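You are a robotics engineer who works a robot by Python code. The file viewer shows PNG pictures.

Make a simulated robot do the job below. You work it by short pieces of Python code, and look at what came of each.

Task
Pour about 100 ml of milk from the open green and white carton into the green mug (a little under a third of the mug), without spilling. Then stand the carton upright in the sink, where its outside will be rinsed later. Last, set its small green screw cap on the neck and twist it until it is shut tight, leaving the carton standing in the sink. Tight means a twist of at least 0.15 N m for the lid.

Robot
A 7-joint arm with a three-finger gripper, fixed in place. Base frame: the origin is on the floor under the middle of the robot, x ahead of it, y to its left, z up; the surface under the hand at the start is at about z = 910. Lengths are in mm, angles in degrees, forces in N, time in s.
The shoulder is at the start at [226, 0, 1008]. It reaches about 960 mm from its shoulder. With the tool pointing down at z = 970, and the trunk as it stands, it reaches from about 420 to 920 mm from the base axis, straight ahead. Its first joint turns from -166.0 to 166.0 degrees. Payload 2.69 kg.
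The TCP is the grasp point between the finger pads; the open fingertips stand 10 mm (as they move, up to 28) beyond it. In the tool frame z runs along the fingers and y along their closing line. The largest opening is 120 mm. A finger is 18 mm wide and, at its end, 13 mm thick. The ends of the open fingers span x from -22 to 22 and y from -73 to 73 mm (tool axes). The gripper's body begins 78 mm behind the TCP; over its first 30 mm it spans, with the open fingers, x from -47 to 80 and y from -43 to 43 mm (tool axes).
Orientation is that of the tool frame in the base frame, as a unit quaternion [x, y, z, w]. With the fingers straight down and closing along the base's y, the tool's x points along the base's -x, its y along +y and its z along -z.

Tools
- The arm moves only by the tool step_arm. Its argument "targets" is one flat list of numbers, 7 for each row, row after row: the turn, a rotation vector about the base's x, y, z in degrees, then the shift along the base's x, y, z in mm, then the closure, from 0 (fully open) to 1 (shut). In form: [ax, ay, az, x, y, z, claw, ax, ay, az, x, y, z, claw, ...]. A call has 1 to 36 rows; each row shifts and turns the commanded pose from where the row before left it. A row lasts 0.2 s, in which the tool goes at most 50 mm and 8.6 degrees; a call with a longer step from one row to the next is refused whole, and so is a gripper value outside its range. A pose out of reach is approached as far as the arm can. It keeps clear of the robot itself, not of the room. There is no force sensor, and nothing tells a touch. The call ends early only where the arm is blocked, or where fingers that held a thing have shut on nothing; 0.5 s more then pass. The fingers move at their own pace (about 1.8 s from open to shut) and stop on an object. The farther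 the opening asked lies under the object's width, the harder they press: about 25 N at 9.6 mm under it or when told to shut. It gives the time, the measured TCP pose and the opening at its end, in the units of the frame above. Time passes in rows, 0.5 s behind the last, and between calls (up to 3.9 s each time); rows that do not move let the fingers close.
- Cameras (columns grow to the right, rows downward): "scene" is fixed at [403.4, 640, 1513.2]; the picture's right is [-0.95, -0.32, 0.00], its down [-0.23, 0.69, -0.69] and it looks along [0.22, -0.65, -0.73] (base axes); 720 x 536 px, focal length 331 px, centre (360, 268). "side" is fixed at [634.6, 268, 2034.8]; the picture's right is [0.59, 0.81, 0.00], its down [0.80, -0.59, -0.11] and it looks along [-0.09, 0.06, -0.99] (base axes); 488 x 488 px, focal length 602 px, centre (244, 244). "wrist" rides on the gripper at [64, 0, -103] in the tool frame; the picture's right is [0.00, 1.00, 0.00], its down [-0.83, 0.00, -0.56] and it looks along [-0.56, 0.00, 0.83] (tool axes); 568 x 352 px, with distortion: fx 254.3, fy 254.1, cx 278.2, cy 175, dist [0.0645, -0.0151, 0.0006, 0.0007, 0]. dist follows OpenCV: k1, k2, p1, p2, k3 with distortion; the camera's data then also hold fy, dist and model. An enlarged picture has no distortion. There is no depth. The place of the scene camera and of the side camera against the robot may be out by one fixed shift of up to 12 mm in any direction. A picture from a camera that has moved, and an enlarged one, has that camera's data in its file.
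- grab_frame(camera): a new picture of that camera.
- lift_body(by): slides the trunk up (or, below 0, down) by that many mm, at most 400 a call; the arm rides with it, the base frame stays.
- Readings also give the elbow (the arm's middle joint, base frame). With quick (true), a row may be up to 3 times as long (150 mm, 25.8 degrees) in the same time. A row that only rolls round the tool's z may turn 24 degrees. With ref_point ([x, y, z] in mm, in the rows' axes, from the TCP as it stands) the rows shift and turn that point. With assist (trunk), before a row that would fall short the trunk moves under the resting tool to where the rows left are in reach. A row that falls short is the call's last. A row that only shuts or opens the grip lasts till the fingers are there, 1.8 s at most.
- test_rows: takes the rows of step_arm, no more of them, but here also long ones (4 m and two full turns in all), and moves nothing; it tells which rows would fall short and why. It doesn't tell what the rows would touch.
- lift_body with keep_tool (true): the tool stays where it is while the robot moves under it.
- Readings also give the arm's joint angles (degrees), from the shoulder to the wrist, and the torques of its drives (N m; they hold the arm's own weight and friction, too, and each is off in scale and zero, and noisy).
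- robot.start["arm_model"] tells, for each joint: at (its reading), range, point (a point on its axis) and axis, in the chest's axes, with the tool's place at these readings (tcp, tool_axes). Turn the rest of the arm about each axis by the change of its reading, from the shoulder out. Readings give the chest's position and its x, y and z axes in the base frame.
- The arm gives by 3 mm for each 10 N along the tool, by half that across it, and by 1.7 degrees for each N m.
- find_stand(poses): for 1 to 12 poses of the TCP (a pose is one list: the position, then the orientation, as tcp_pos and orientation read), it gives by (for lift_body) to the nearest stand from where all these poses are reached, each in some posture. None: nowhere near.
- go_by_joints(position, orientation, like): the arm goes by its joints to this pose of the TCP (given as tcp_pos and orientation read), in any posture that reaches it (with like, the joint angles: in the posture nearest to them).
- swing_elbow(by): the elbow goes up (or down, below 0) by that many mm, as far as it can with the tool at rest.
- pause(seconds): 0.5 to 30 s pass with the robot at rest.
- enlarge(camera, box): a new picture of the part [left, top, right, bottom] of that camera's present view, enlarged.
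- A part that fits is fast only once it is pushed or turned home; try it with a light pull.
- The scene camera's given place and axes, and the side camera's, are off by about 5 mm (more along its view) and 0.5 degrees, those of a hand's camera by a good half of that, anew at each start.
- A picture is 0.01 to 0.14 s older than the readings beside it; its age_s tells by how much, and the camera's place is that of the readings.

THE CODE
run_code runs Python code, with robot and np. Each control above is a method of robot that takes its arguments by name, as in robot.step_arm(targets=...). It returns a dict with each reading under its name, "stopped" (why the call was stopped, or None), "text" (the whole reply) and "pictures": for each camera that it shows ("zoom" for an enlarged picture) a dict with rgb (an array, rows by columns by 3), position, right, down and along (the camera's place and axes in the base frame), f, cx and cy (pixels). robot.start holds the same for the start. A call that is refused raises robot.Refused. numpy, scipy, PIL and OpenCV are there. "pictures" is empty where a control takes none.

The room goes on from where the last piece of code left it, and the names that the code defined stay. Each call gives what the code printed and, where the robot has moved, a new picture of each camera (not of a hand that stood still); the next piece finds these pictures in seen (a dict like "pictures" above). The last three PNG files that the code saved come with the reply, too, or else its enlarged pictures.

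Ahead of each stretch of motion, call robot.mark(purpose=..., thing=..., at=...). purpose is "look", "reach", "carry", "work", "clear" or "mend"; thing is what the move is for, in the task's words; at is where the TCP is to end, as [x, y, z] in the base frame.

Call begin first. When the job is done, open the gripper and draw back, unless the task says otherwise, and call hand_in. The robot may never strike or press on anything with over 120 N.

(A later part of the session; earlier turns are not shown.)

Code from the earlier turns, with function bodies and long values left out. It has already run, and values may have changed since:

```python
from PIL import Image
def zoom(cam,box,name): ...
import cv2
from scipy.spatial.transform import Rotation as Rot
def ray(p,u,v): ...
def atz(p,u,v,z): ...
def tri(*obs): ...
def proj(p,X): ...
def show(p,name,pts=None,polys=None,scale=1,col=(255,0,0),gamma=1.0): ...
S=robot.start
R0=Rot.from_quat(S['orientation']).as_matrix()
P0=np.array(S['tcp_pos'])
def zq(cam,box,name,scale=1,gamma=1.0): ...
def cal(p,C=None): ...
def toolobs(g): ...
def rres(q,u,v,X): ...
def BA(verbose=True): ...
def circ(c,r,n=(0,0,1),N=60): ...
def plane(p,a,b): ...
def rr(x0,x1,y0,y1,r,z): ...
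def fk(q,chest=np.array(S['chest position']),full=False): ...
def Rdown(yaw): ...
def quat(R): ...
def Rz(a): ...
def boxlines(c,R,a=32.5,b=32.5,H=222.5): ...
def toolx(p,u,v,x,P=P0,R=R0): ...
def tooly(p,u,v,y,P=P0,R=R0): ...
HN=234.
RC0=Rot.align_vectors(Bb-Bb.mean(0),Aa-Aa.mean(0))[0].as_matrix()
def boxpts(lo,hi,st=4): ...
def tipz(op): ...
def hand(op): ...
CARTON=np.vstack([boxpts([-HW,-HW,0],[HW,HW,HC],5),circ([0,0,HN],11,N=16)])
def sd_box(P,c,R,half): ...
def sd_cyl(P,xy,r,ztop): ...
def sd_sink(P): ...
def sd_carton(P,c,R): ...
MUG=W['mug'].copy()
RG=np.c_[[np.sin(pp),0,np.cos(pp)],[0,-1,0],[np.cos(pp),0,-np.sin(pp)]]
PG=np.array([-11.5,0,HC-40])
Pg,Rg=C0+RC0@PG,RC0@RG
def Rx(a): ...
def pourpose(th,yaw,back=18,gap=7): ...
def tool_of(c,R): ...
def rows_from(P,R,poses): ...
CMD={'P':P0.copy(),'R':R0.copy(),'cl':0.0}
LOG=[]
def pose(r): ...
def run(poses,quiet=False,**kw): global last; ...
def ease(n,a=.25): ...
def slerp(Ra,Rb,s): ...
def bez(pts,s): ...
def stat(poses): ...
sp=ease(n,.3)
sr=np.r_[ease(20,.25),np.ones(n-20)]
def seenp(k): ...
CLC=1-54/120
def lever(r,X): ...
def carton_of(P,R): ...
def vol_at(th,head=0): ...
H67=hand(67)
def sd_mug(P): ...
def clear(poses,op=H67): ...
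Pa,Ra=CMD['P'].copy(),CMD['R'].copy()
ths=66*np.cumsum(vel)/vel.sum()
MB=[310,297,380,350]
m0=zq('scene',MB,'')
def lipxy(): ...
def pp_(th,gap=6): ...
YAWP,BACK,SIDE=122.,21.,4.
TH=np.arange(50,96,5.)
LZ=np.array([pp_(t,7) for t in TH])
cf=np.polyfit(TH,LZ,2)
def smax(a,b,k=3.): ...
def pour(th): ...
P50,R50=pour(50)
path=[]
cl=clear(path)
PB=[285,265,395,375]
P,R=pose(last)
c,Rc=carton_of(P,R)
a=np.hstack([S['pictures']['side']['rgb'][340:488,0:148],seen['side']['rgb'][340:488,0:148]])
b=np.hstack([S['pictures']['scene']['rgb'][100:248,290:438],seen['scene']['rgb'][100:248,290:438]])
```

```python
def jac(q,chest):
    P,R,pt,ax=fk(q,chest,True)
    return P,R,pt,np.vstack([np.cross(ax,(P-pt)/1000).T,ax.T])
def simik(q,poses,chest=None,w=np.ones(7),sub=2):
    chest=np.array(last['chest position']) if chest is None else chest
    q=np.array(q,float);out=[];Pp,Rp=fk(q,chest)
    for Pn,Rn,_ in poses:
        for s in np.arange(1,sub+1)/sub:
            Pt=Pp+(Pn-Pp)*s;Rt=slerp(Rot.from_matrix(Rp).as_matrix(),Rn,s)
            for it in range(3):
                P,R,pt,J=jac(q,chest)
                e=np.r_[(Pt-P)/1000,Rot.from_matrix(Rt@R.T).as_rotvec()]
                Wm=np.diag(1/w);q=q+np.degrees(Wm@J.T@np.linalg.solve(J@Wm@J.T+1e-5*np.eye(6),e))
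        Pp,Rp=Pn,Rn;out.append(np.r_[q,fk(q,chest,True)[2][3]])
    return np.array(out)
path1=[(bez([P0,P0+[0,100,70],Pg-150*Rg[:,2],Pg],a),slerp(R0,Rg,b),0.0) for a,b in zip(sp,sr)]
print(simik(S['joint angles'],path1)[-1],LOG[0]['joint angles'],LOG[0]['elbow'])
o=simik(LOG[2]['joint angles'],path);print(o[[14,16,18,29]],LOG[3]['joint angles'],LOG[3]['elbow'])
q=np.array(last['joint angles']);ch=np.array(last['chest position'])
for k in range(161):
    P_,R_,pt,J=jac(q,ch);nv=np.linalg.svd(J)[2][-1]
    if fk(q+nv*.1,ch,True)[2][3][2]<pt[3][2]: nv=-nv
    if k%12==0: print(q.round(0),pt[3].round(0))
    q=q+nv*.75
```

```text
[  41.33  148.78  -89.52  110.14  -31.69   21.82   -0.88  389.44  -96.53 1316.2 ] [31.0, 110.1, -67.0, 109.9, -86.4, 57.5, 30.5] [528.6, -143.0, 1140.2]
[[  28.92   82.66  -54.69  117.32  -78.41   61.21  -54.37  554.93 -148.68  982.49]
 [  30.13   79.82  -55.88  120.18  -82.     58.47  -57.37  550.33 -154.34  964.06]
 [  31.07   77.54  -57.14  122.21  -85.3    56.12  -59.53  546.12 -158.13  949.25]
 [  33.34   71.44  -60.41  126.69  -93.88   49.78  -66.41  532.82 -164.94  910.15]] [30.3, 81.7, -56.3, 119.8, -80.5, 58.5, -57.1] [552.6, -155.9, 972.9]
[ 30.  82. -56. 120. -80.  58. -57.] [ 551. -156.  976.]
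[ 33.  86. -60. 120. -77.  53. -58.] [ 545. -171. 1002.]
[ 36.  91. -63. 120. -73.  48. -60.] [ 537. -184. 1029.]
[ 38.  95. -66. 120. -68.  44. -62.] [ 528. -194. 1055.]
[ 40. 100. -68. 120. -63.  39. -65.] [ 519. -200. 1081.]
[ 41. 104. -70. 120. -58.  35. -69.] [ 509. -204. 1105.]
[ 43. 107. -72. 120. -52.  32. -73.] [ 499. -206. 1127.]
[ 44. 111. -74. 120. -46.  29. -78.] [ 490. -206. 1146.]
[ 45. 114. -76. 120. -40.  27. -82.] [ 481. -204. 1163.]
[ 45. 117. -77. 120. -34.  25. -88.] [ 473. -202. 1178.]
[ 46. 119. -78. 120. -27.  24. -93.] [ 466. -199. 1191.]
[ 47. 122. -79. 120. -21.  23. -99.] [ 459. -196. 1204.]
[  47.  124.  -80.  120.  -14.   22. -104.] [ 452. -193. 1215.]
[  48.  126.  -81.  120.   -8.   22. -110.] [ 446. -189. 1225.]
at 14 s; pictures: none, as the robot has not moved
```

```python
def swing(q,ch,z):
    q=np.array(q,float)
    for k in range(600):
        P_,R_,pt,J=jac(q,ch);nv=np.linalg.svd(J)[2][-1]
        if abs(pt[3][2]-z)<2: break
        if (fk(q+nv*.1,ch,True)[2][3][2]-pt[3][2])*(z-pt[3][2])<0: nv=-nv
        q=q+nv*.5
    return q
ch2=ch+[0,0,28]
for ze in(1130,1160,1190):
    q=swing(last['joint angles'],ch2,ze);print(ze,q.round(0))
    seq=[(*pour(t),CLC) for t in list(range(52,91,2))+list(range(88,49,-2))]
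    Pe,Re=tool_of(np.array([674,514,940.]),Rz(88))
    seq+=[(seq[-1][0]+(Pe-seq[-1][0])*s,slerp(seq[-1][1],Re,s),CLC) for s in np.linspace(.1,1,10)]
    seq+=[(Pe-[0,0,200*s],Re,CLC) for s in np.linspace(.1,1,10)]
    o=simik(q,seq,ch2);print(o[[4,9,14,19,39,44,49,54,59]].round(0))
```

```text
1130 [ 41. 103. -70. 120. -59.  36. -68.]
[[  44.   99.  -78.  126.  -71.   23.  -71.  507. -219. 1100.]
 [  45.   99.  -83.  129.  -81.   12.  -71.  501. -226. 1100.]
 [  45.   94.  -85.  131. -106.    8.  -60.  503. -230. 1067.]
 [  45.   84.  -84.  132. -118.    9.  -64.  504. -229. 1001.]
 [  43.  153. -104.  122. -116.  -35.    7.  374.  -91. 1354.]
 [  14.  157. -125.  105. -128.  -34.   58.  386.  -11. 1361.]
 [ -14.  151. -148.   80. -149.  -43.  113.  418.   68. 1335.]
 [ -11.  144. -144.   89. -145.  -32.  102.  452.   66. 1311.]
 [  -9.  133. -140.   93. -143.  -22.   91.  500.   64. 1264.]]
1160 [ 43. 108. -73. 120. -51.  32. -74.]
[[  45.  105.  -81.  126.  -61.   17.  -78.  497. -219. 1134.]
 [  46.  106.  -86.  129.  -69.    6.  -81.  493. -223. 1135.]
 [  46.  110.  -92.  131.  -73.   -7.  -85.  488. -219. 1156.]
 [  45.  110.  -97.  132.  -73.  -18.  -95.  491. -214. 1158.]
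 [  43.  106.  -76.  122.  -54.   29.  -74.  501. -210. 1142.]
 [  29.  121.  -84.  105.  -43.   30.  -48.  511. -116. 1226.]
 [   8.  127.  -96.   80.  -33.   44.  -26.  519.   -7. 1248.]
 [   9.  121. -102.   89.  -37.   33.  -27.  539.  -13. 1218.]
 [   7.  115. -110.   93.  -42.   23.  -28.  559.   -6. 1179.]]
1190 [ 45. 114. -75. 120. -41.  28. -82.]
[[  45.  109.  -83.  126.  -50.   14.  -88.  489. -216. 1159.]
 [  46.  108.  -87.  129.  -56.    4.  -93.  490. -221. 1148.]
 [  46.  106.  -90.  131.  -62.   -4.  -98.  492. -224. 1137.]
 [  46.  103.  -93.  132.  -67.  -12. -104.  497. -225. 1118.]
 [  44.  111.  -79.  122.  -43.   24.  -83.  488. -208. 1174.]
 [  29.  127.  -88.  105.  -30.   27.  -58.  494. -109. 1254.]
 [   7.  132. -104.   80.  -21.   41.  -34.  500.    2. 1272.]
 [   7.  127. -109.   89.  -24.   30.  -36.  524.   -3. 1242.]
 [   5.  119. -115.   93.  -28.   20.  -38.  549.    5. 1200.]]
at 14 s; pictures: none, as the robot has not moved
```

```python
def sync(r):
    global last
    last=r;P,R=pose(r);CMD.update(P=P,R=R);LOG.append({k:v for k,v in r.items() if k!='pictures'});print(r['text'])
robot.mark(purpose='mend',thing='elbow up from the counter, milk carton held',at=[float(x) for x in CMD['P']+[0,0,28]])
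sync(robot.lift_body(by=28))
if not last['stopped']:
    sync(robot.swing_elbow(by=float(1195-last['elbow'][2])))
```

```text
t: 14.8
tcp_pos: [588.0, 354.6, 1103.6]
orientation: [0.239, 0.81, 0.515, -0.146]
opening: 66.7
joint angles: [30.4, 82.4, -56.3, 119.5, -79.9, 58.3, -57.1]
joint torques: [-0.09, 15.51, 13.59, -1.48, -0.51, -3.6, -0.34]
elbow: [550.6, -156.8, 1005.5]
trunk travel left (down, up): [-613.0, 1.0]
chest position: [126.8, 1.1, 1032.3]
chest axes: [[1.0, 0.0, -0.0006], [0.0, 1.0, -0.0004], [0.0006, 0.0004, 1.0]]
t: 17.0
tcp_pos: [587.7, 354.8, 1103.5]
orientation: [0.24, 0.81, 0.515, -0.146]
opening: 66.7
joint angles: [31.6, 83.9, -57.8, 119.7, -78.7, 56.1, -57.5]
joint torques: [0.21, 15.03, 14.23, -2.16, -0.42, -3.59, -0.4]
elbow: [546.8, -161.4, 1013.0]
trunk travel left (down, up): [-611.0, 2.0]
chest position: [127.2, -0.3, 1034.0]
chest axes: [[1.0, 0.0, -0.0006], [0.0, 1.0, -0.0004], [0.0006, 0.0004, 1.0]]
at 17 s; pictures: scene, wrist, side
```

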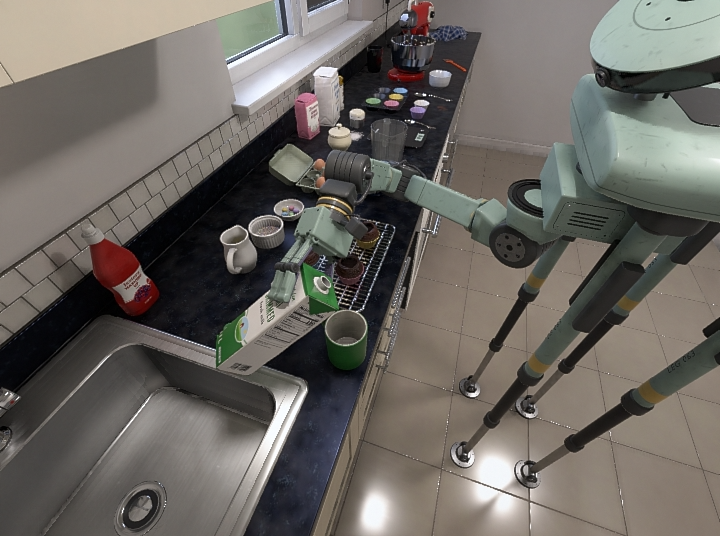

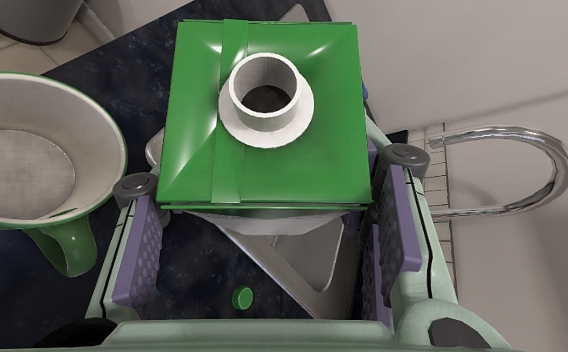

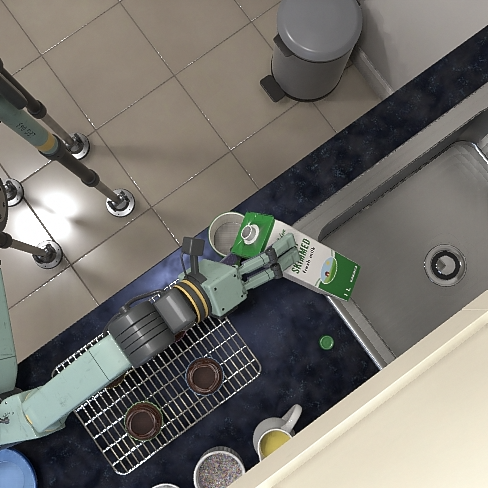

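```python
print({k:v for k,v in last.items() if k not in('text','pictures')}.keys(),last['stopped'])
ch=np.array(last['chest position']);q0=np.array(last['joint angles'])
print('fk err',fk(q0,ch)[0]-pose(last)[0])
for ze in(1110,1150,1195):
    q1=swing(q0,ch,ze)
    ps=[(*fk(q0+(q1-q0)*s,ch),CLC) for s in np.linspace(0,1,7)]
    print(ze,q1.round(1));print(np.c_[clear(ps),[p[0] for p in ps]].round(1))
p=zq('scene',[330,120,450,220],'o1',1.4,.8)
```

```text
dict_keys(['stopped', 't', 'tcp_pos', 'orientation', 'opening', 'joint angles', 'joint torques', 'elbow', 'trunk travel left (down, up)', 'chest position', 'chest axes']) None
fk err [ 1.23 -0.24  1.17]
1110 [ 39.7  99.8 -68.  119.7 -63.   39.2 -65.3]
[[  49.8   48.5   59.1   42.8  961.4 1052.6   20.   588.9  354.6 1104.7]
 [  50.    49.1   58.9   44.4  963.  1053.7   17.7  586.1  355.5 1105.9]
 [  50.1   49.4   58.6   45.3  963.7 1054.3   16.4  584.3  356.1 1106.5]
 [  50.1   49.4   58.4   45.4  963.8 1054.4   16.   583.7  356.3 1106.6]
 [  50.1   49.2   58.4   45.   963.4 1054.1   16.4  584.3  356.1 1106.3]
 [  49.9   48.8   58.6   43.9  962.5 1053.4   17.8  586.1  355.5 1105.6]
 [  49.8   48.4   59.2   42.7  961.3 1052.5   20.2  589.3  354.4 1104.5]]
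1150 [ 42.4 106.8 -71.8 119.7 -53.1  32.8 -72.1]
[[  49.8   48.5   59.1   42.8  961.4 1052.6   20.   588.9  354.6 1104.7]
 [  50.2   49.3   57.9   45.6  964.  1054.5   15.   582.6  356.3 1106.7]
 [  50.3   49.8   56.9   46.9  965.  1055.4   12.5  578.5  357.4 1107.7]
 [  50.3   49.8   56.3   46.9  965.  1055.5   11.9  577.   357.9 1107.8]
 [  50.1   49.4   56.3   46.   964.2 1054.9   12.6  578.3  357.7 1107.2]
 [  50.    48.7   57.2   44.5  962.9 1053.9   15.1  582.4  356.6 1106.1]
 [  49.8   48.4   59.2   42.7  961.3 1052.5   20.4  589.4  354.4 1104.5]]
1195 [ 44.9 114.8 -75.7 119.7 -38.1  26.8 -83.7]
[[  49.8   48.5   59.1   42.8  961.4 1052.6   20.   588.9  354.6 1104.7]
 [  50.3   49.2   55.3   46.4  964.5 1055.    10.8  576.2  357.2 1107.3]
 [  50.3   50.1   52.5   47.8  965.6 1056.1    9.6  568.   358.9 1108.4]
 [  50.2   50.2   51.2   47.6  965.4 1056.2   10.9  564.9  359.8 1108.5]
 [  49.9   49.6   51.6   46.4  964.4 1055.6   10.3  567.3  359.6 1107.8]
 [  49.8   48.5   54.2   44.6  963.  1054.3   11.2  575.5  358.  1106.4]
 [  49.8   48.5   59.4   42.7  961.3 1052.5   20.5  589.6  354.4 1104.5]]
at 17 s; pictures: o1.png
```

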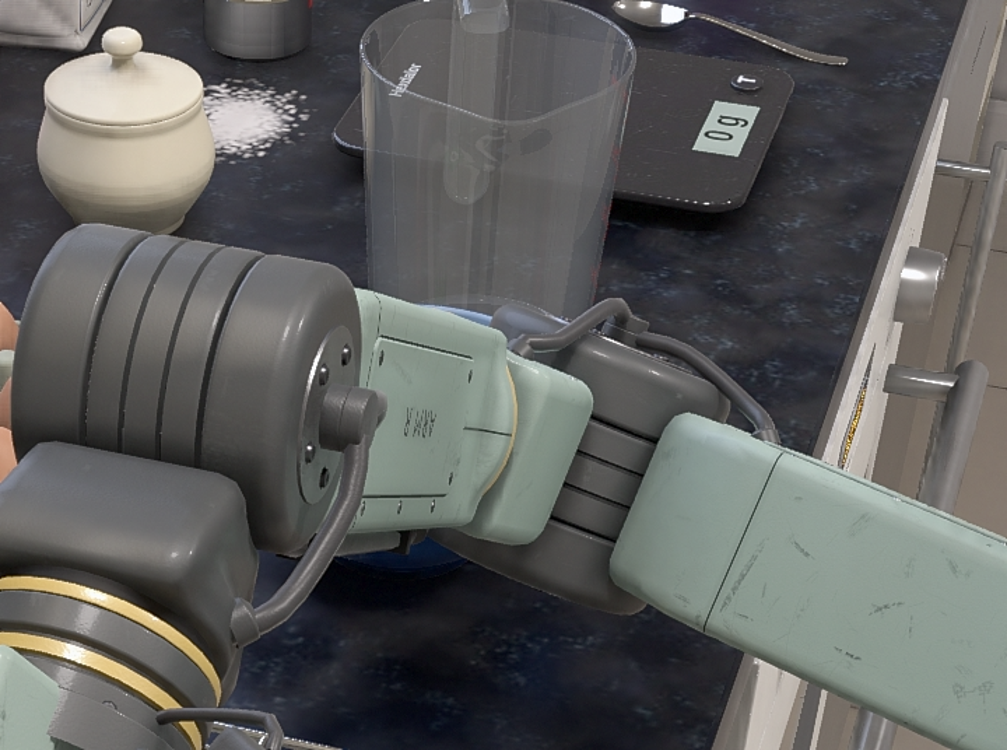

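```python
pc=cal(p)
far=atz(pc,485/1.4,297/1.4,912);print('jug base far edge',far)
for zt in(1060,1080,1100):
    a=atz(pc,360/1.4,58/1.4,zt);b=atz(pc,636/1.4,62/1.4,zt);print(zt,(a+b)/2,np.linalg.norm(a-b)/2)
q1=swing(q0,ch,1195)
def pour(th):
    global YAWP
    YAWP=122+(YEND-122)*np.sin(np.clip((th-50)/14,0,1)*np.pi/2)
    R=Rz(YAWP)@Rx(-th)
    c=np.r_[lipxy(),np.polyval(cf,th)+1.5]-R@[0,9.5,HN]
    low=(c+CARTON@R.T)[:,2].min();c[2]+=smax(low,936)-low
    return tool_of(c,R)
for YEND in(122,130,138):
    o=simik(q1,[(*pour(t),CLC) for t in range(52,89,2)],ch);print(YEND);print(o[[4,9,12,15,18]].round(0))
```

```text
jug base far edge [ 653.62 -452.28  912.  ]
1060 [ 639.32 -380.84 1060.  ] 58.57532382782762
1080 [ 628.94 -336.25 1080.  ] 56.029676411220215
1100 [ 618.56 -291.67 1100.  ] 53.48402899461277
122
[[  45.  110.  -83.  126.  -47.   13.  -90.  488. -215. 1163.]
 [  46.  109.  -86.  129.  -53.    4.  -95.  489. -221. 1151.]
 [  46.  107.  -88.  130.  -56.   -1.  -98.  491. -223. 1143.]
 [  46.  106.  -90.  131.  -60.   -5. -102.  493. -225. 1132.]
 [  46.  104.  -92.  132.  -63.   -9. -106.  497. -226. 1118.]]
130
[[  42.  102.  -81.  121.  -45.   24.  -98.  513. -208. 1112.]
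 [  42.   96.  -82.  124.  -51.   19. -105.  516. -214. 1077.]
 [  42.   93.  -82.  125.  -54.   16. -109.  516. -217. 1055.]
 [  43.   88.  -82.  126.  -57.   14. -114.  516. -218. 1029.]
 [  43.   83.  -82.  126.  -60.   13. -119.  515. -216.  997.]]
138
[[  38.   96.  -78.  117.  -43.   33. -105.  531. -192. 1077.]
 [  38.   89.  -78.  118.  -47.   31. -113.  533. -193. 1033.]
 [  38.   85.  -78.  119.  -49.   29. -118.  532. -194. 1008.]
 [  38.   80.  -78.  120.  -51.   27. -124.  529. -193.  979.]
 [  38.   75.  -77.  121.  -53.   27. -130.  524. -188.  949.]]
at 17 s; pictures: none, as the robot has not moved
```

```python
YEND=119
Pt=CMD['P']-[0,0,10];Rt=CMD['R']
q1=simik(q1,[(Pt,Rt,CLC)],ch)[-1][:7];q1=swing(q1,ch,1192);print(q1)
robot.mark(purpose='mend',thing='elbow up from the counter, milk carton held',at=[float(x) for x in Pt])
try:
    sync(robot.go_by_joints(position=[float(x) for x in Pt],orientation=quat(Rt),like=[float(x) for x in q1]))
except robot.Refused as e: print('refused',e)
p=zq('scene',PB,'o1',1.5,.8)
```

```text
[ 44.83 114.51 -76.95 120.76 -38.84  25.56 -83.99]
t: 18.8
tcp_pos: [587.6, 355.6, 1093.7]
orientation: [0.242, 0.81, 0.513, -0.147]
opening: 66.7
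joint angles: [44.9, 114.9, -77.1, 120.6, -38.2, 25.6, -84.3]
joint torques: [-0.07, 10.83, 14.23, -8.34, 0.22, -3.2, -0.41]
elbow: [477.0, -201.7, 1190.9]
trunk travel left (down, up): [-611.0, 2.0]
chest position: [127.2, -0.2, 1033.7]
chest axes: [[1.0, 0.0, -0.0006], [0.0, 1.0, -0.0005], [0.0006, 0.0005, 1.0]]
at 19 s; pictures: scene, wrist, side, o1.png
```

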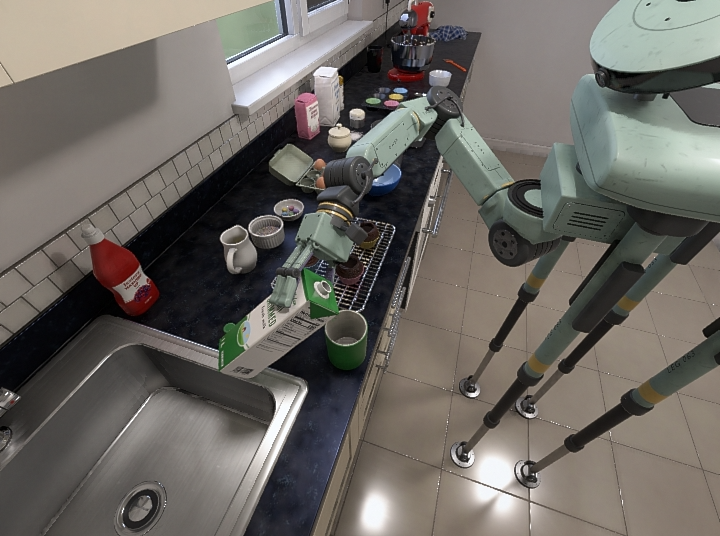

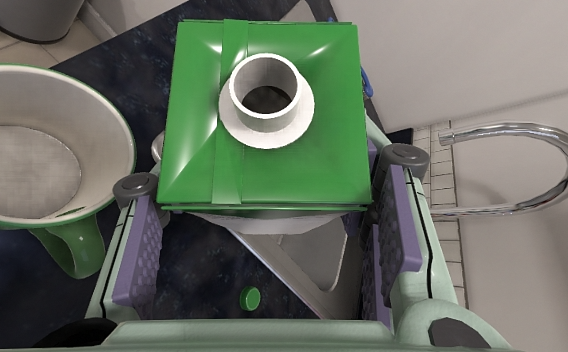

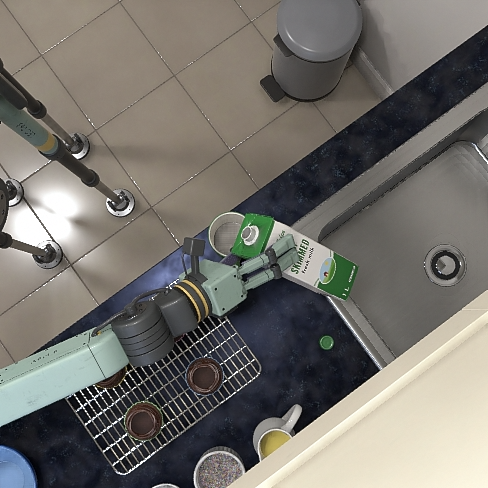

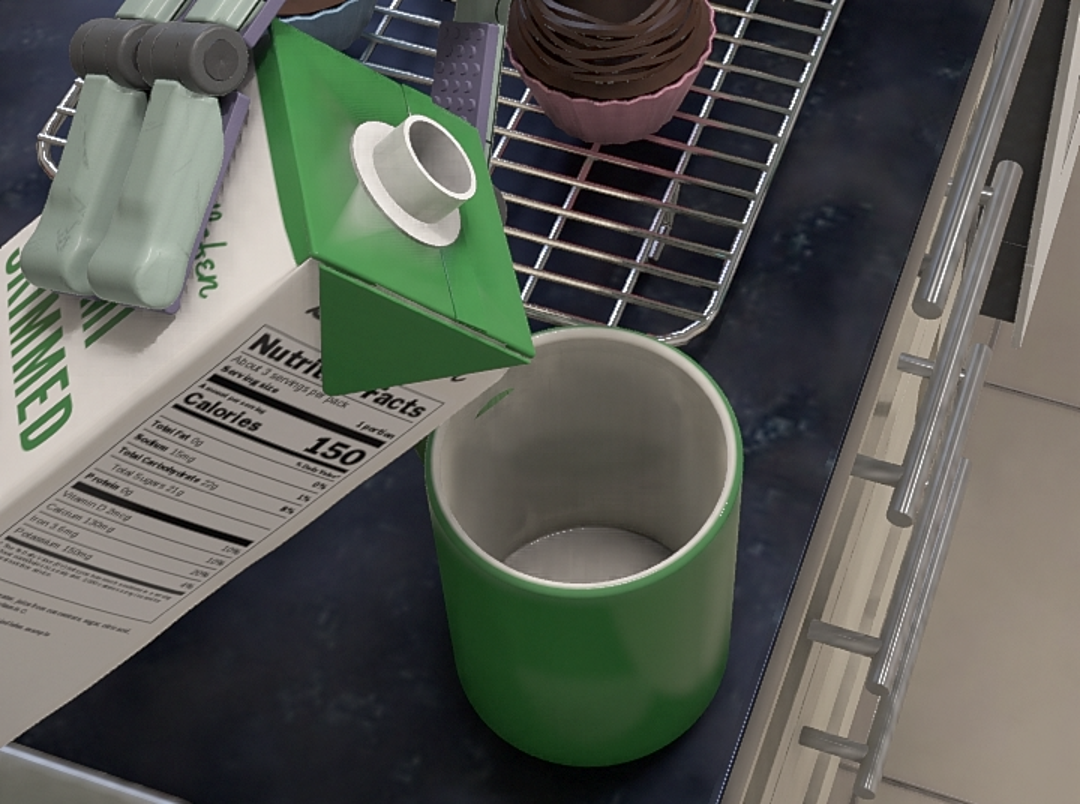

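```python
def tilt_path(t0,t1,n,blend=False):
    ps=[];Pb,Rb=pour(t0);dP=CMD['P']-Pb;dR=Rot.from_matrix(CMD['R']@Rb.T).as_rotvec()
    for s in ease(n,.35):
        P,R=pour(t0+(t1-t0)*s);k=max(0,1-s/.8)**2 if blend else 0
        ps.append((P+dP*k,Rot.from_rotvec(dR*k).as_matrix()@R,CLC))
    return ps
path=tilt_path(50,66,14,True);cl=clear(path);print(cl.min(0).round(1));print(simik(last['joint angles'],path)[-1])
assert cl[:,1:4].min()>5
robot.mark(purpose='work',thing='pour milk from the carton into the green mug',at=[float(x) for x in path[-1][0]])
r=run(path);THC=66.
def looks():
    global ps_,pw_
    ps_=zq('scene',PB,'o1',1.5,.8);pw_=zq('wrist',[0,0,410,255],'o2',2,.8)
looks()
```

```text
[  49.8    7.1   24.8   19.2  938.2 1001.3   19.5]
[  47.15  114.86  -86.85  129.88  -49.55    1.89  -90.4   474.62 -215.08 1186.82]
t: 22.1
tcp_pos: [597.0, 353.5, 1054.8]
orientation: [0.185, 0.771, 0.607, -0.053]
opening: 66.7
joint angles: [47.2, 113.9, -86.6, 129.8, -54.7, 2.4, -86.1]
joint torques: [0.52, 9.75, 13.82, -6.28, -0.46, -3.8, -0.42]
elbow: [474.9, -215.8, 1182.4]
joints allow a turn about the tool's z of: [360.0, -110.0]
trunk travel left (down, up): [-611.0, 2.0]
chest position: [127.2, -0.3, 1034.3]
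chest axes: [[1.0, 0.0, -0.0007], [0.0, 1.0, -0.0004], [0.0007, 0.0004, 1.0]]
err [0.53 0.36 0.33] [ 0.19 -0.37  0.06]
at 23 s; pictures: scene, wrist, side, o1.png, o2.png
```

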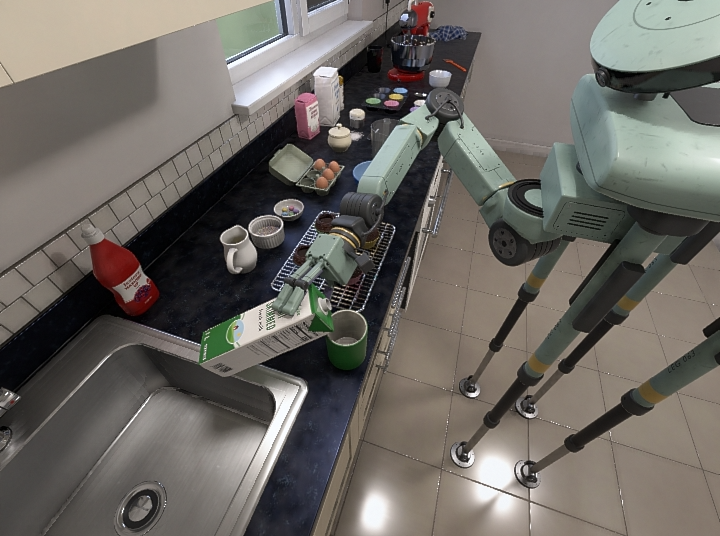

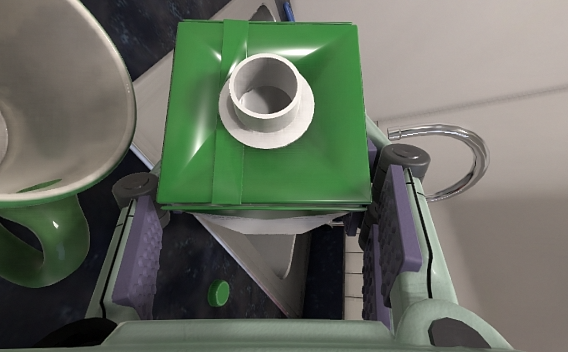

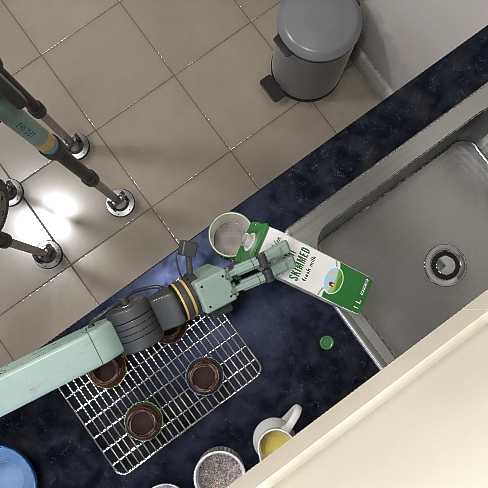

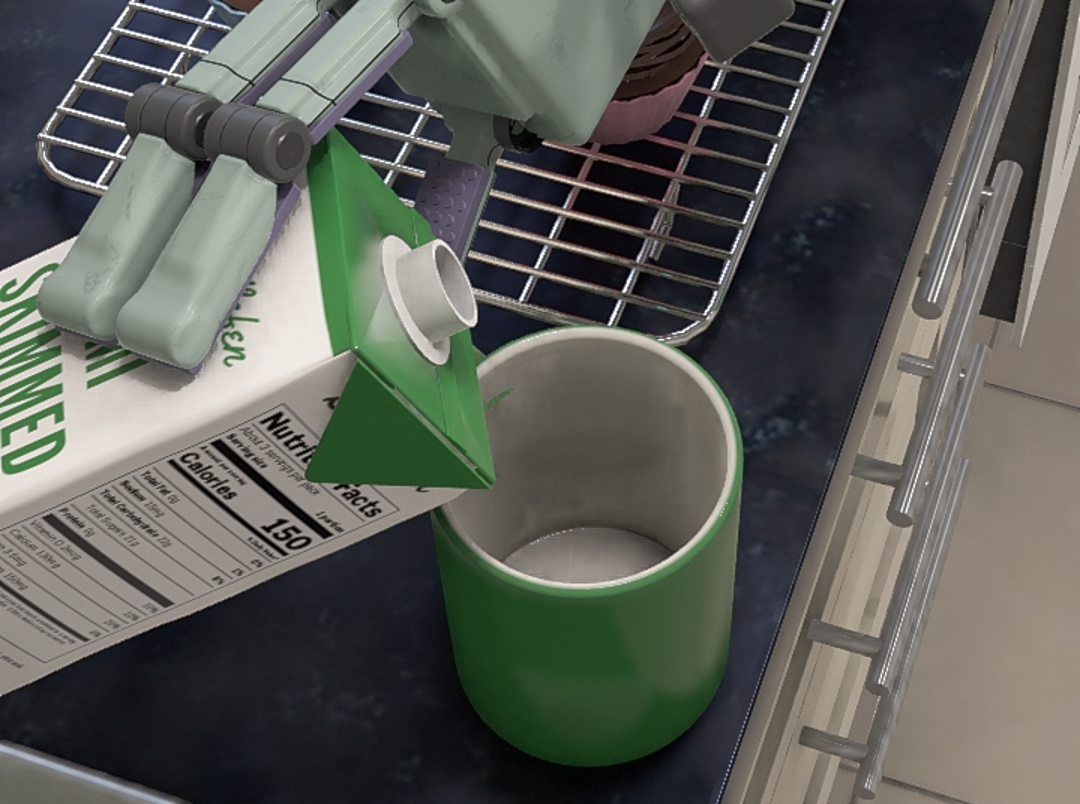

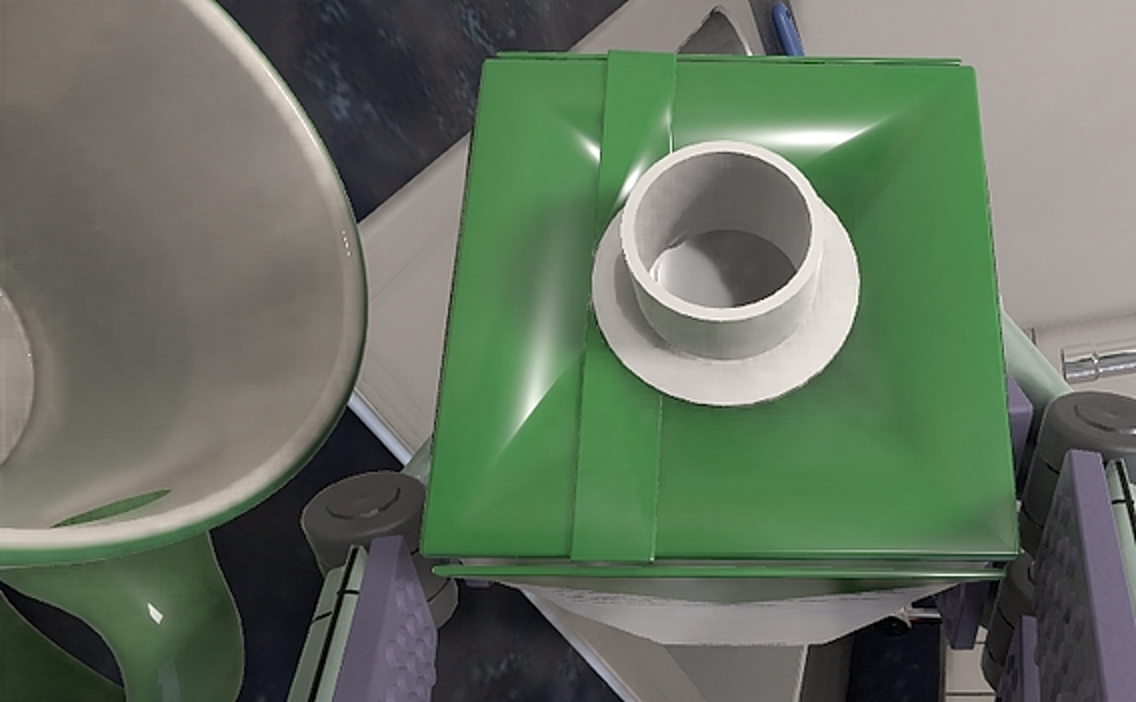

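```python
from scipy.ndimage import map_coordinates,gaussian_filter1d
P,R=pose(last);c,Rc=carton_of(P,R);print('tilt',np.degrees(np.arccos(Rc[2,2])))
p=zq('side',[200,200,280,280],'j1');lip=c+Rc@[0,9.5,HN]
show(cal(p),'j1',polys=boxlines(c,Rc)+[circ(MUG,36),[lip,[lip[0],lip[1],MUG[2]]]],scale=2,gamma=.8)
p=zq('wrist',[215,45,315,135],'j2');show(cal(p),'j2',polys=boxlines(c,Rc),scale=2,gamma=.9)
az0=np.arctan2(MUG[1]-640,MUG[0]-403);ZS=np.arange(912,975,.25);AZ=az0+np.radians(np.linspace(-35,35,29))
def rad(z): return 34.4+(np.asarray(z)-918)*1.6/88
def vol(z): return np.pi*((rad(918)+rad(z))/2)**2*(z-917.6)/1000
def level(p):
    g=p['rgb'].astype(float).mean(2)
    X=np.stack([MUG[0]+np.outer(rad(ZS),np.cos(AZ)),MUG[1]+np.outer(rad(ZS),np.sin(AZ)),np.outer(ZS,np.ones(len(AZ)))],-1)
    uv=proj(cal(p),X.reshape(-1,3));v=map_coordinates(g,[uv[:,1]-.5,uv[:,0]-.5],order=1,mode='nearest').reshape(X.shape[:2])
    d=-np.median(gaussian_filter1d(v,2,axis=0,order=1),axis=1);d[ZS<916.5]=0
    i=np.argmax(d);return ZS[i],vol(ZS[i]),d[i],np.sort(d[np.abs(ZS-ZS[i])>3])[-1]
p=zq('scene',MB,'j3');print(level(p),level(m0))
print([(t,round(vol_at(66.3,-3.5)-vol_at(t))) for t in(70,72,74,75,76,77,78,79,80)])
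o=simik(last['joint angles'],[(*pour(t),CLC) for t in range(67,83)]);print(o[[5,10,15]].round(0))
print(clear([(*pour(t),CLC) for t in range(67,83)]).min(0))
```

```text
tilt 66.41302205518939
(np.float64(916.5), np.float64(-4.0861571097872975), np.float64(1.0833617447473198), np.float64(0.24615953648593125)) (np.float64(916.5), np.float64(-4.0861571097872975), np.float64(1.2630822616121231), np.float64(0.18742653830418662))
[(70, 4), (72, 22), (74, 45), (75, 58), (76, 73), (77, 91), (78, 111), (79, 136), (80, 165)]
[[  47.  115.  -89.  131.  -57.   -5.  -89.  474. -214. 1189.]
 [  47.  116.  -92.  132.  -59.  -10.  -92.  475. -212. 1191.]
 [  46.  116.  -94.  133.  -60.  -16.  -95.  477. -210. 1191.]]
[  67.      5.57   19.89   34.2   953.2  1001.28   21.38]
at 23 s; pictures: j1.png, j2.png, j3.png
```

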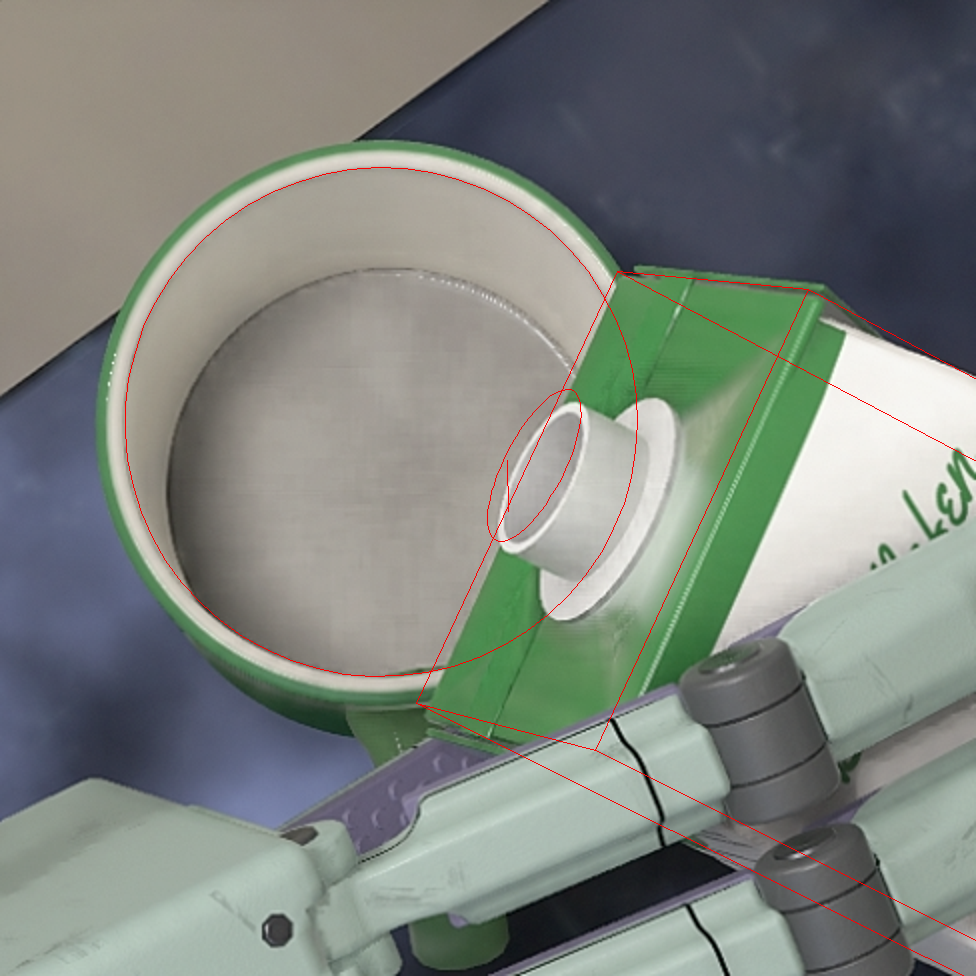

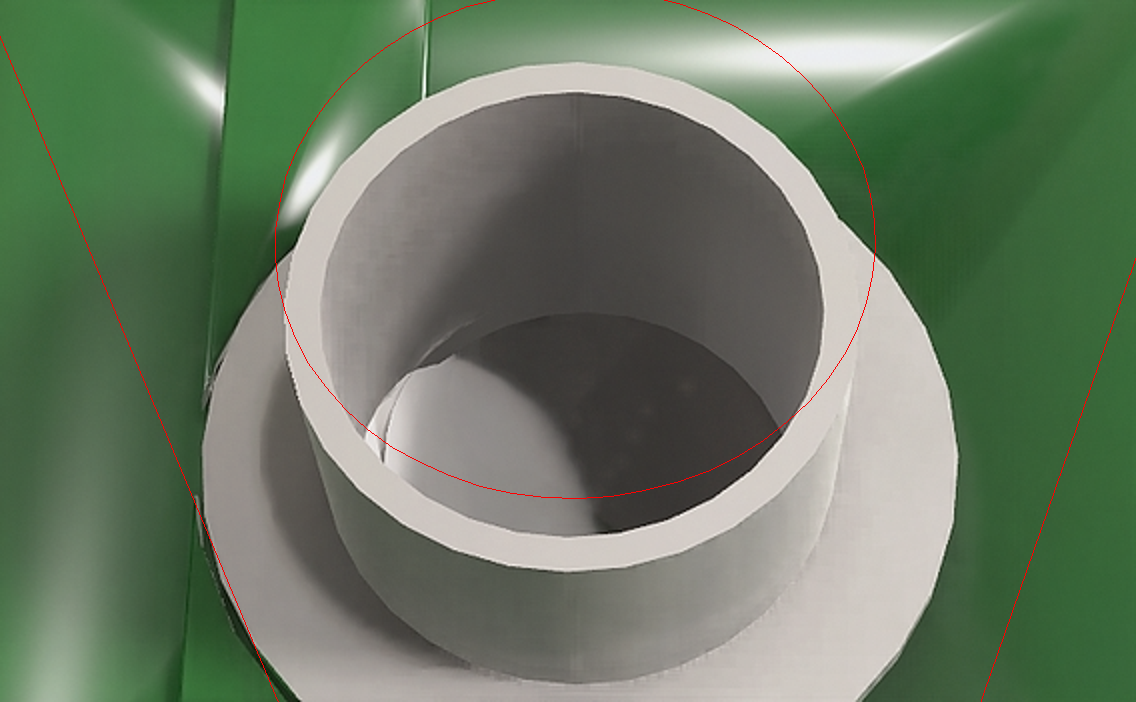

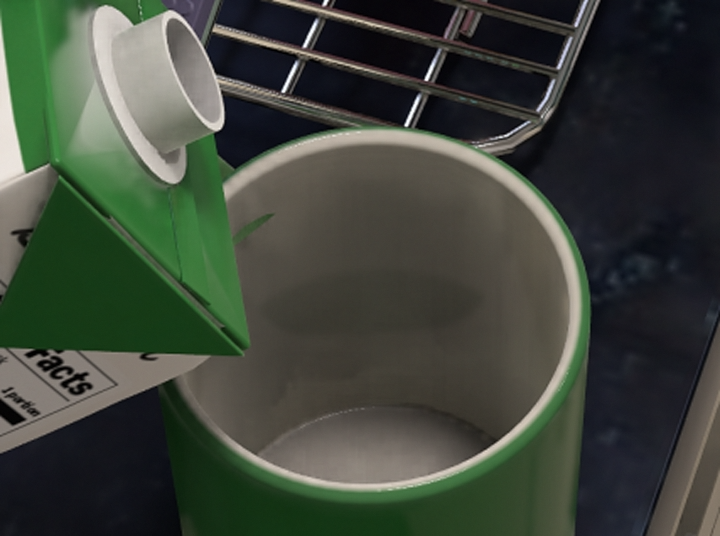

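```python
def vol(z): return np.pi*((rad(917)+rad(z))/2)**2*(z-916.8)/1000
def tip_back():
    global THC
    r=run(tilt_path(THC,62,6),quiet=True);THC=62.;print('tipped back',r['t'])
robot.mark(purpose='work',thing='pour milk from the carton into the green mug',at=[float(x) for x in pour(77.5)[0]])
r=run(tilt_path(66,76,10),quiet=True);THC=76.
frames=[];hist=[];done=False
for it in range(5):
    rr_=robot.enlarge(camera='scene',box=MB);p=rr_['pictures']['zoom'];p['cam']='scene';frames.append(p)
    L=level(p);hist.append((last['t'],THC,*L));print(np.array(hist[-1]),rr_.get('taken'),last['elbow'])
    if last['stopped']: break
    rate=(hist[-1][3]-hist[-2][3])/(hist[-1][0]-hist[-2][0]) if it else 10
    if L[2]>2*L[3] and L[1]+np.clip(rate,0,25)*.9>=98: tip_back();done=True;break
    if it==4: break
    t1=min(THC+.4,77.6);r=run([(*pour((THC+t1)/2),CLC),(*pour(t1),CLC)],quiet=True);THC=t1
def sheet(fr,name,cols=3):
    ims=[cv2.resize(f['rgb'],None,fx=.7,fy=.7,interpolation=cv2.INTER_AREA) for f in fr]
    while len(ims)%cols: ims.append(ims[0]*0)
    Image.fromarray(np.vstack([np.hstack(ims[i:i+cols]) for i in range(0,len(ims),cols)])).save(name+'.png')
sheet(frames,'o3')
```

```text
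[ 25.3   76.   921.25  16.56   4.63   1.34] None [471.9, -215.8, 1188.9]
[ 26.5   76.4  925.25  31.52   3.93   1.29] None [472.7, -214.0, 1187.2]
[ 27.9   76.8  929.75  48.42   3.61   1.29] None [471.9, -213.5, 1187.1]
[ 29.3   77.2  932.25  57.84   6.41   1.84] None [473.7, -213.4, 1189.5]
[ 30.8   77.6  933.75  63.51   6.1    1.41] None [469.9, -213.9, 1193.6]
at 31 s; pictures: scene, wrist, side, o3.png
```

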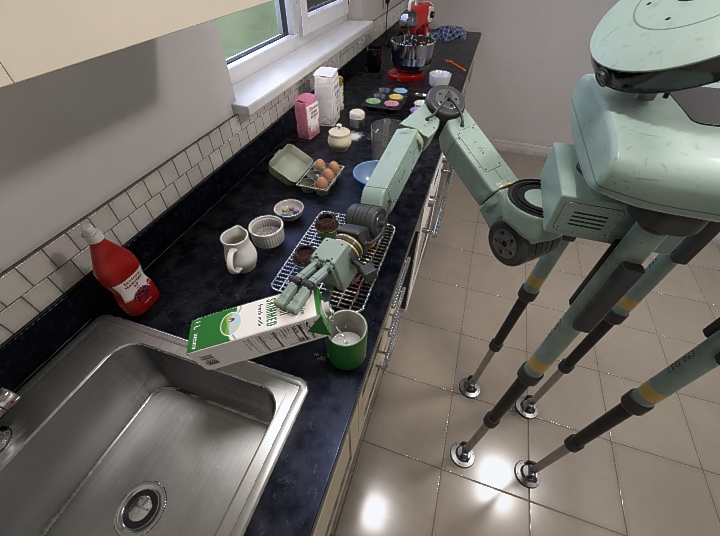

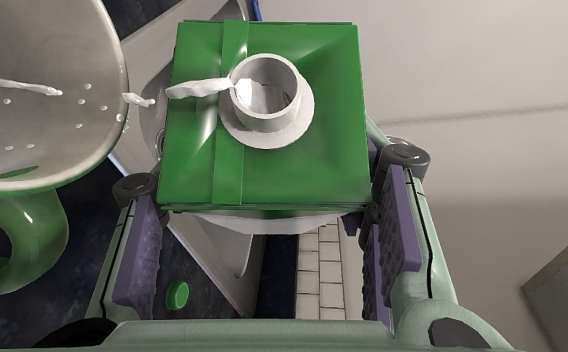

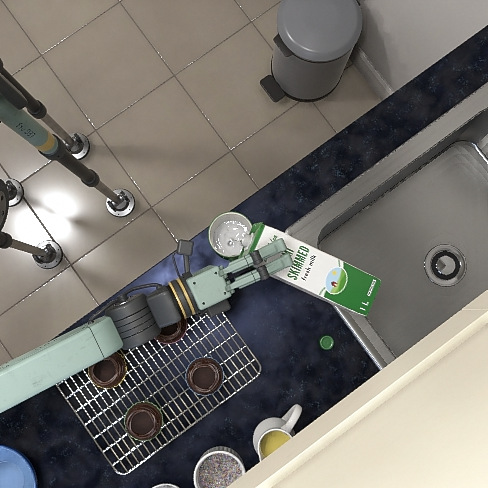

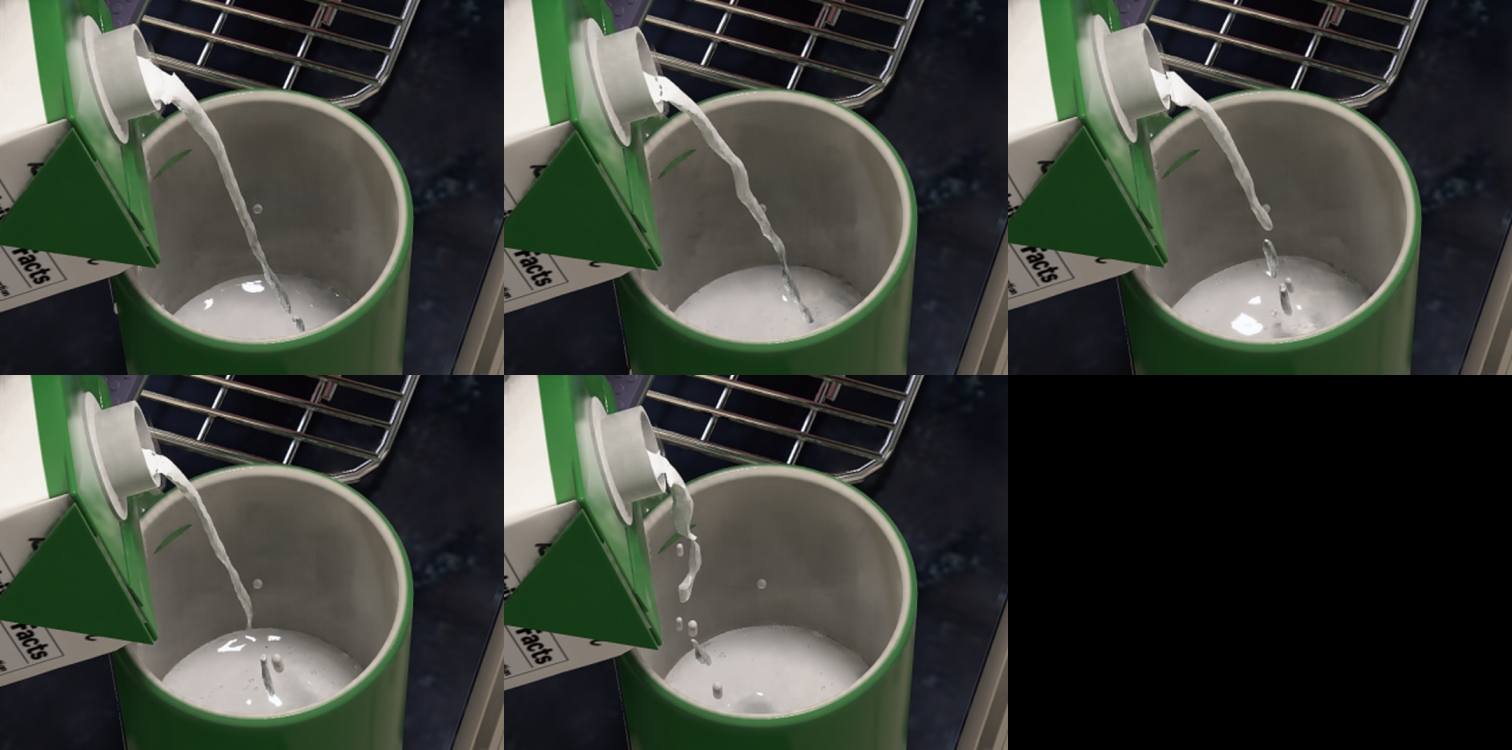

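```python
frames=[];hist=[];done=False
BACK=15.;cf=cf+np.array([0,0,4.])
for it in range(9):
    p=robot.enlarge(camera='scene',box=MB)['pictures']['zoom'];p['cam']='scene';frames.append(p)
    L=level(p);hist.append((last['t'],THC,*L));print(np.array(hist[-1]),last['elbow'])
    if last['stopped']: break
    rate=(hist[-1][3]-hist[-2][3])/1.4 if it else 4
    if L[1]+np.clip(rate,3,15)*1.1>=99 or it==8: tip_back();done=True;break
    t1=min(THC+(np.clip((100-L[1])/20,.4,1.2) if it==0 else .4),80.5)
    r=run(tilt_path(THC,t1,4 if it==0 else 2,True),quiet=True);THC=t1
p=robot.enlarge(camera='scene',box=MB)['pictures']['zoom'];p['cam']='scene';frames.append(p);print(level(p))
sheet(frames,'o3');print(last['text'])
```

```text
[ 30.8   77.6  939.5   85.31   6.06   1.52] [469.9, -213.9, 1193.6]
[ 37.6   78.33 940.    87.21   4.09   1.51] [468.4, -215.4, 1194.9]
[ 38.9   78.73 942.25  95.78   5.34   2.75] [468.1, -218.4, 1189.1]
tipped back 41.3
(np.float64(943.0), np.float64(98.64150121515249), np.float64(3.539919818674587), np.float64(1.752468290712357))
t: 41.3
tcp_pos: [589.8, 348.8, 1057.8]
orientation: [0.206, 0.779, 0.588, -0.075]
opening: 66.7
joint angles: [48.3, 114.4, -84.3, 129.7, -49.7, 6.4, -86.2]
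joint torques: [0.22, 9.76, 13.17, -7.07, -0.28, -3.42, -0.4]
elbow: [469.6, -219.3, 1187.7]
joints allow a turn about the tool's z of: [360.0, -110.0]
trunk travel left (down, up): [-611.0, 2.0]
chest position: [127.1, -0.4, 1033.7]
chest axes: [[1.0, 0.0, -0.0006], [0.0, 1.0, -0.0003], [0.0006, 0.0003, 1.0]]
at 42 s; pictures: scene, wrist, side, o3.png
```

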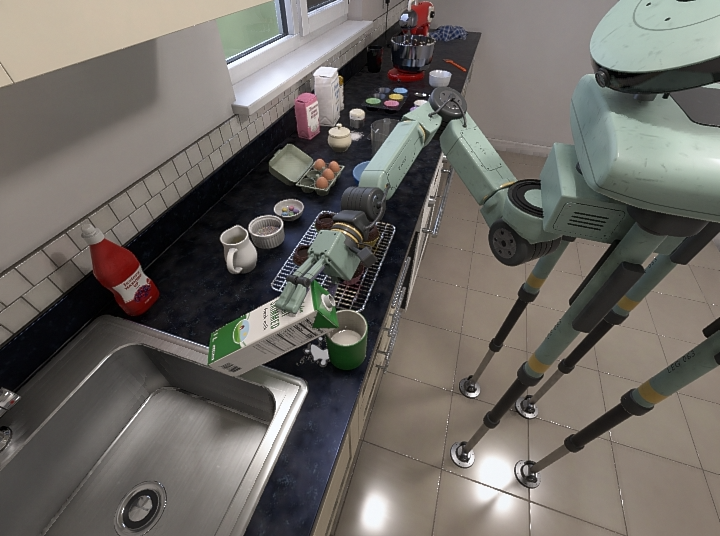

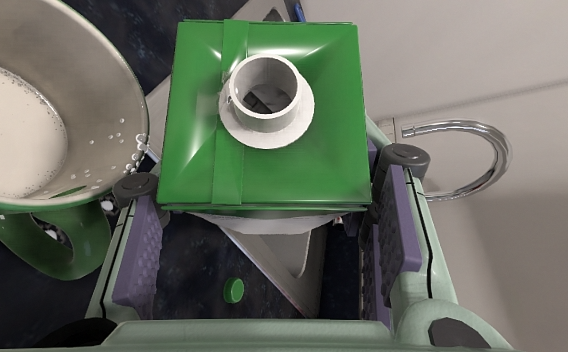

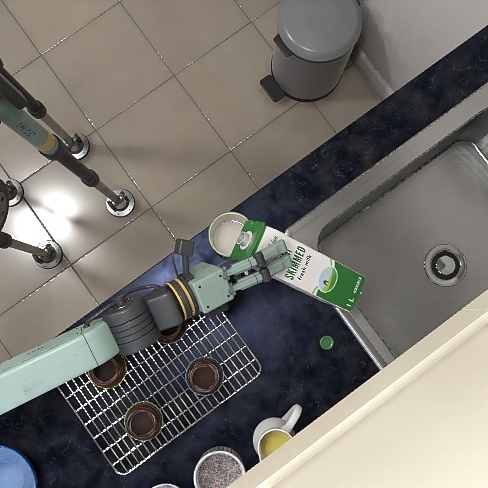

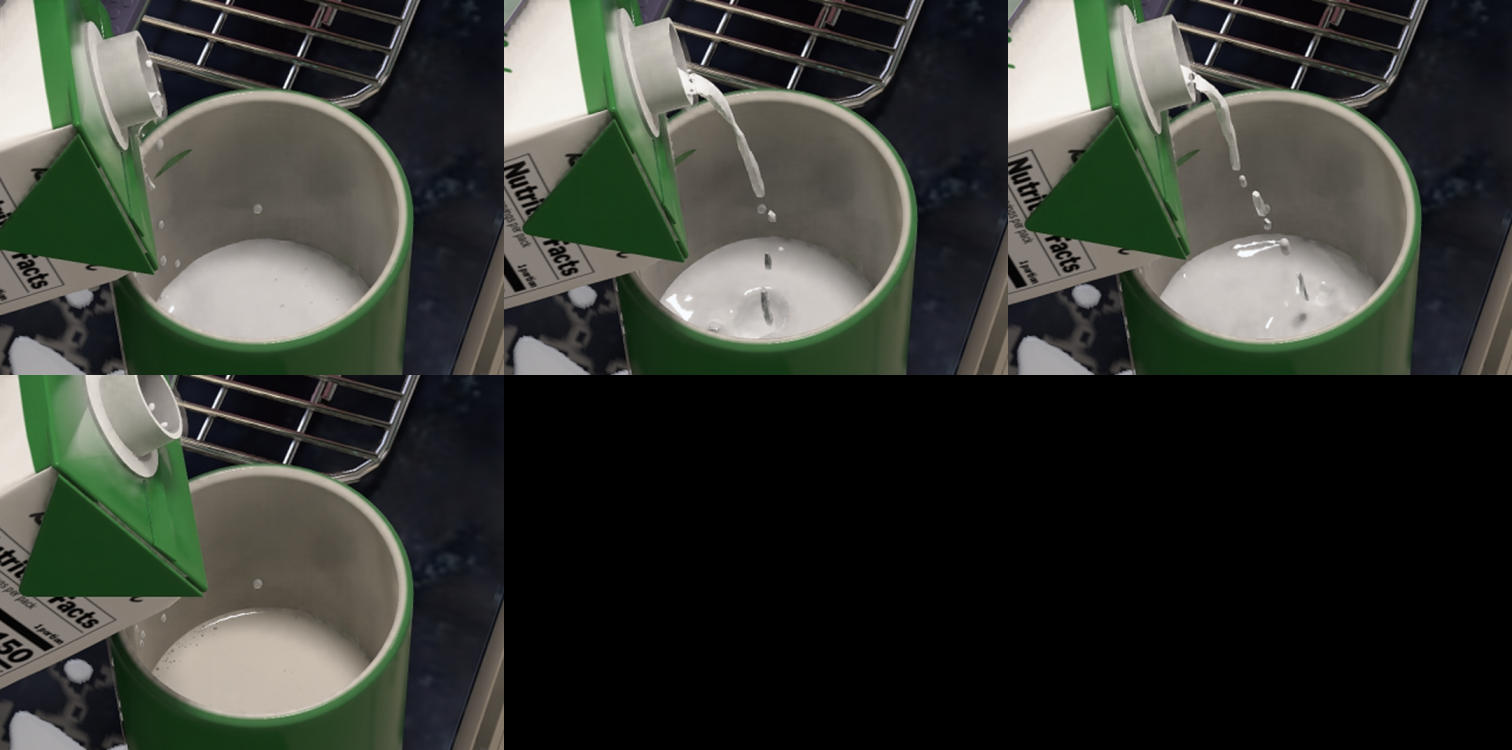

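```python
p=zq('scene',[280,320,360,380],'k1',1.5,.8);K1=cal(p)
p=zq('wrist',[0,120,230,300],'k2',2,.8)
p=zq('scene',MB,'k3');print(level(p));show(cal(p),'k3',polys=[circ([*MUG[:2],943.4],rad(943.4)),circ(MUG,37.5)],scale=1.5)
```

```text
(np.float64(943.0), np.float64(98.64150121515249), np.float64(3.552989918726544), np.float64(1.7248629874843804))
at 42 s; pictures: k1.png, k2.png, k3.png
```

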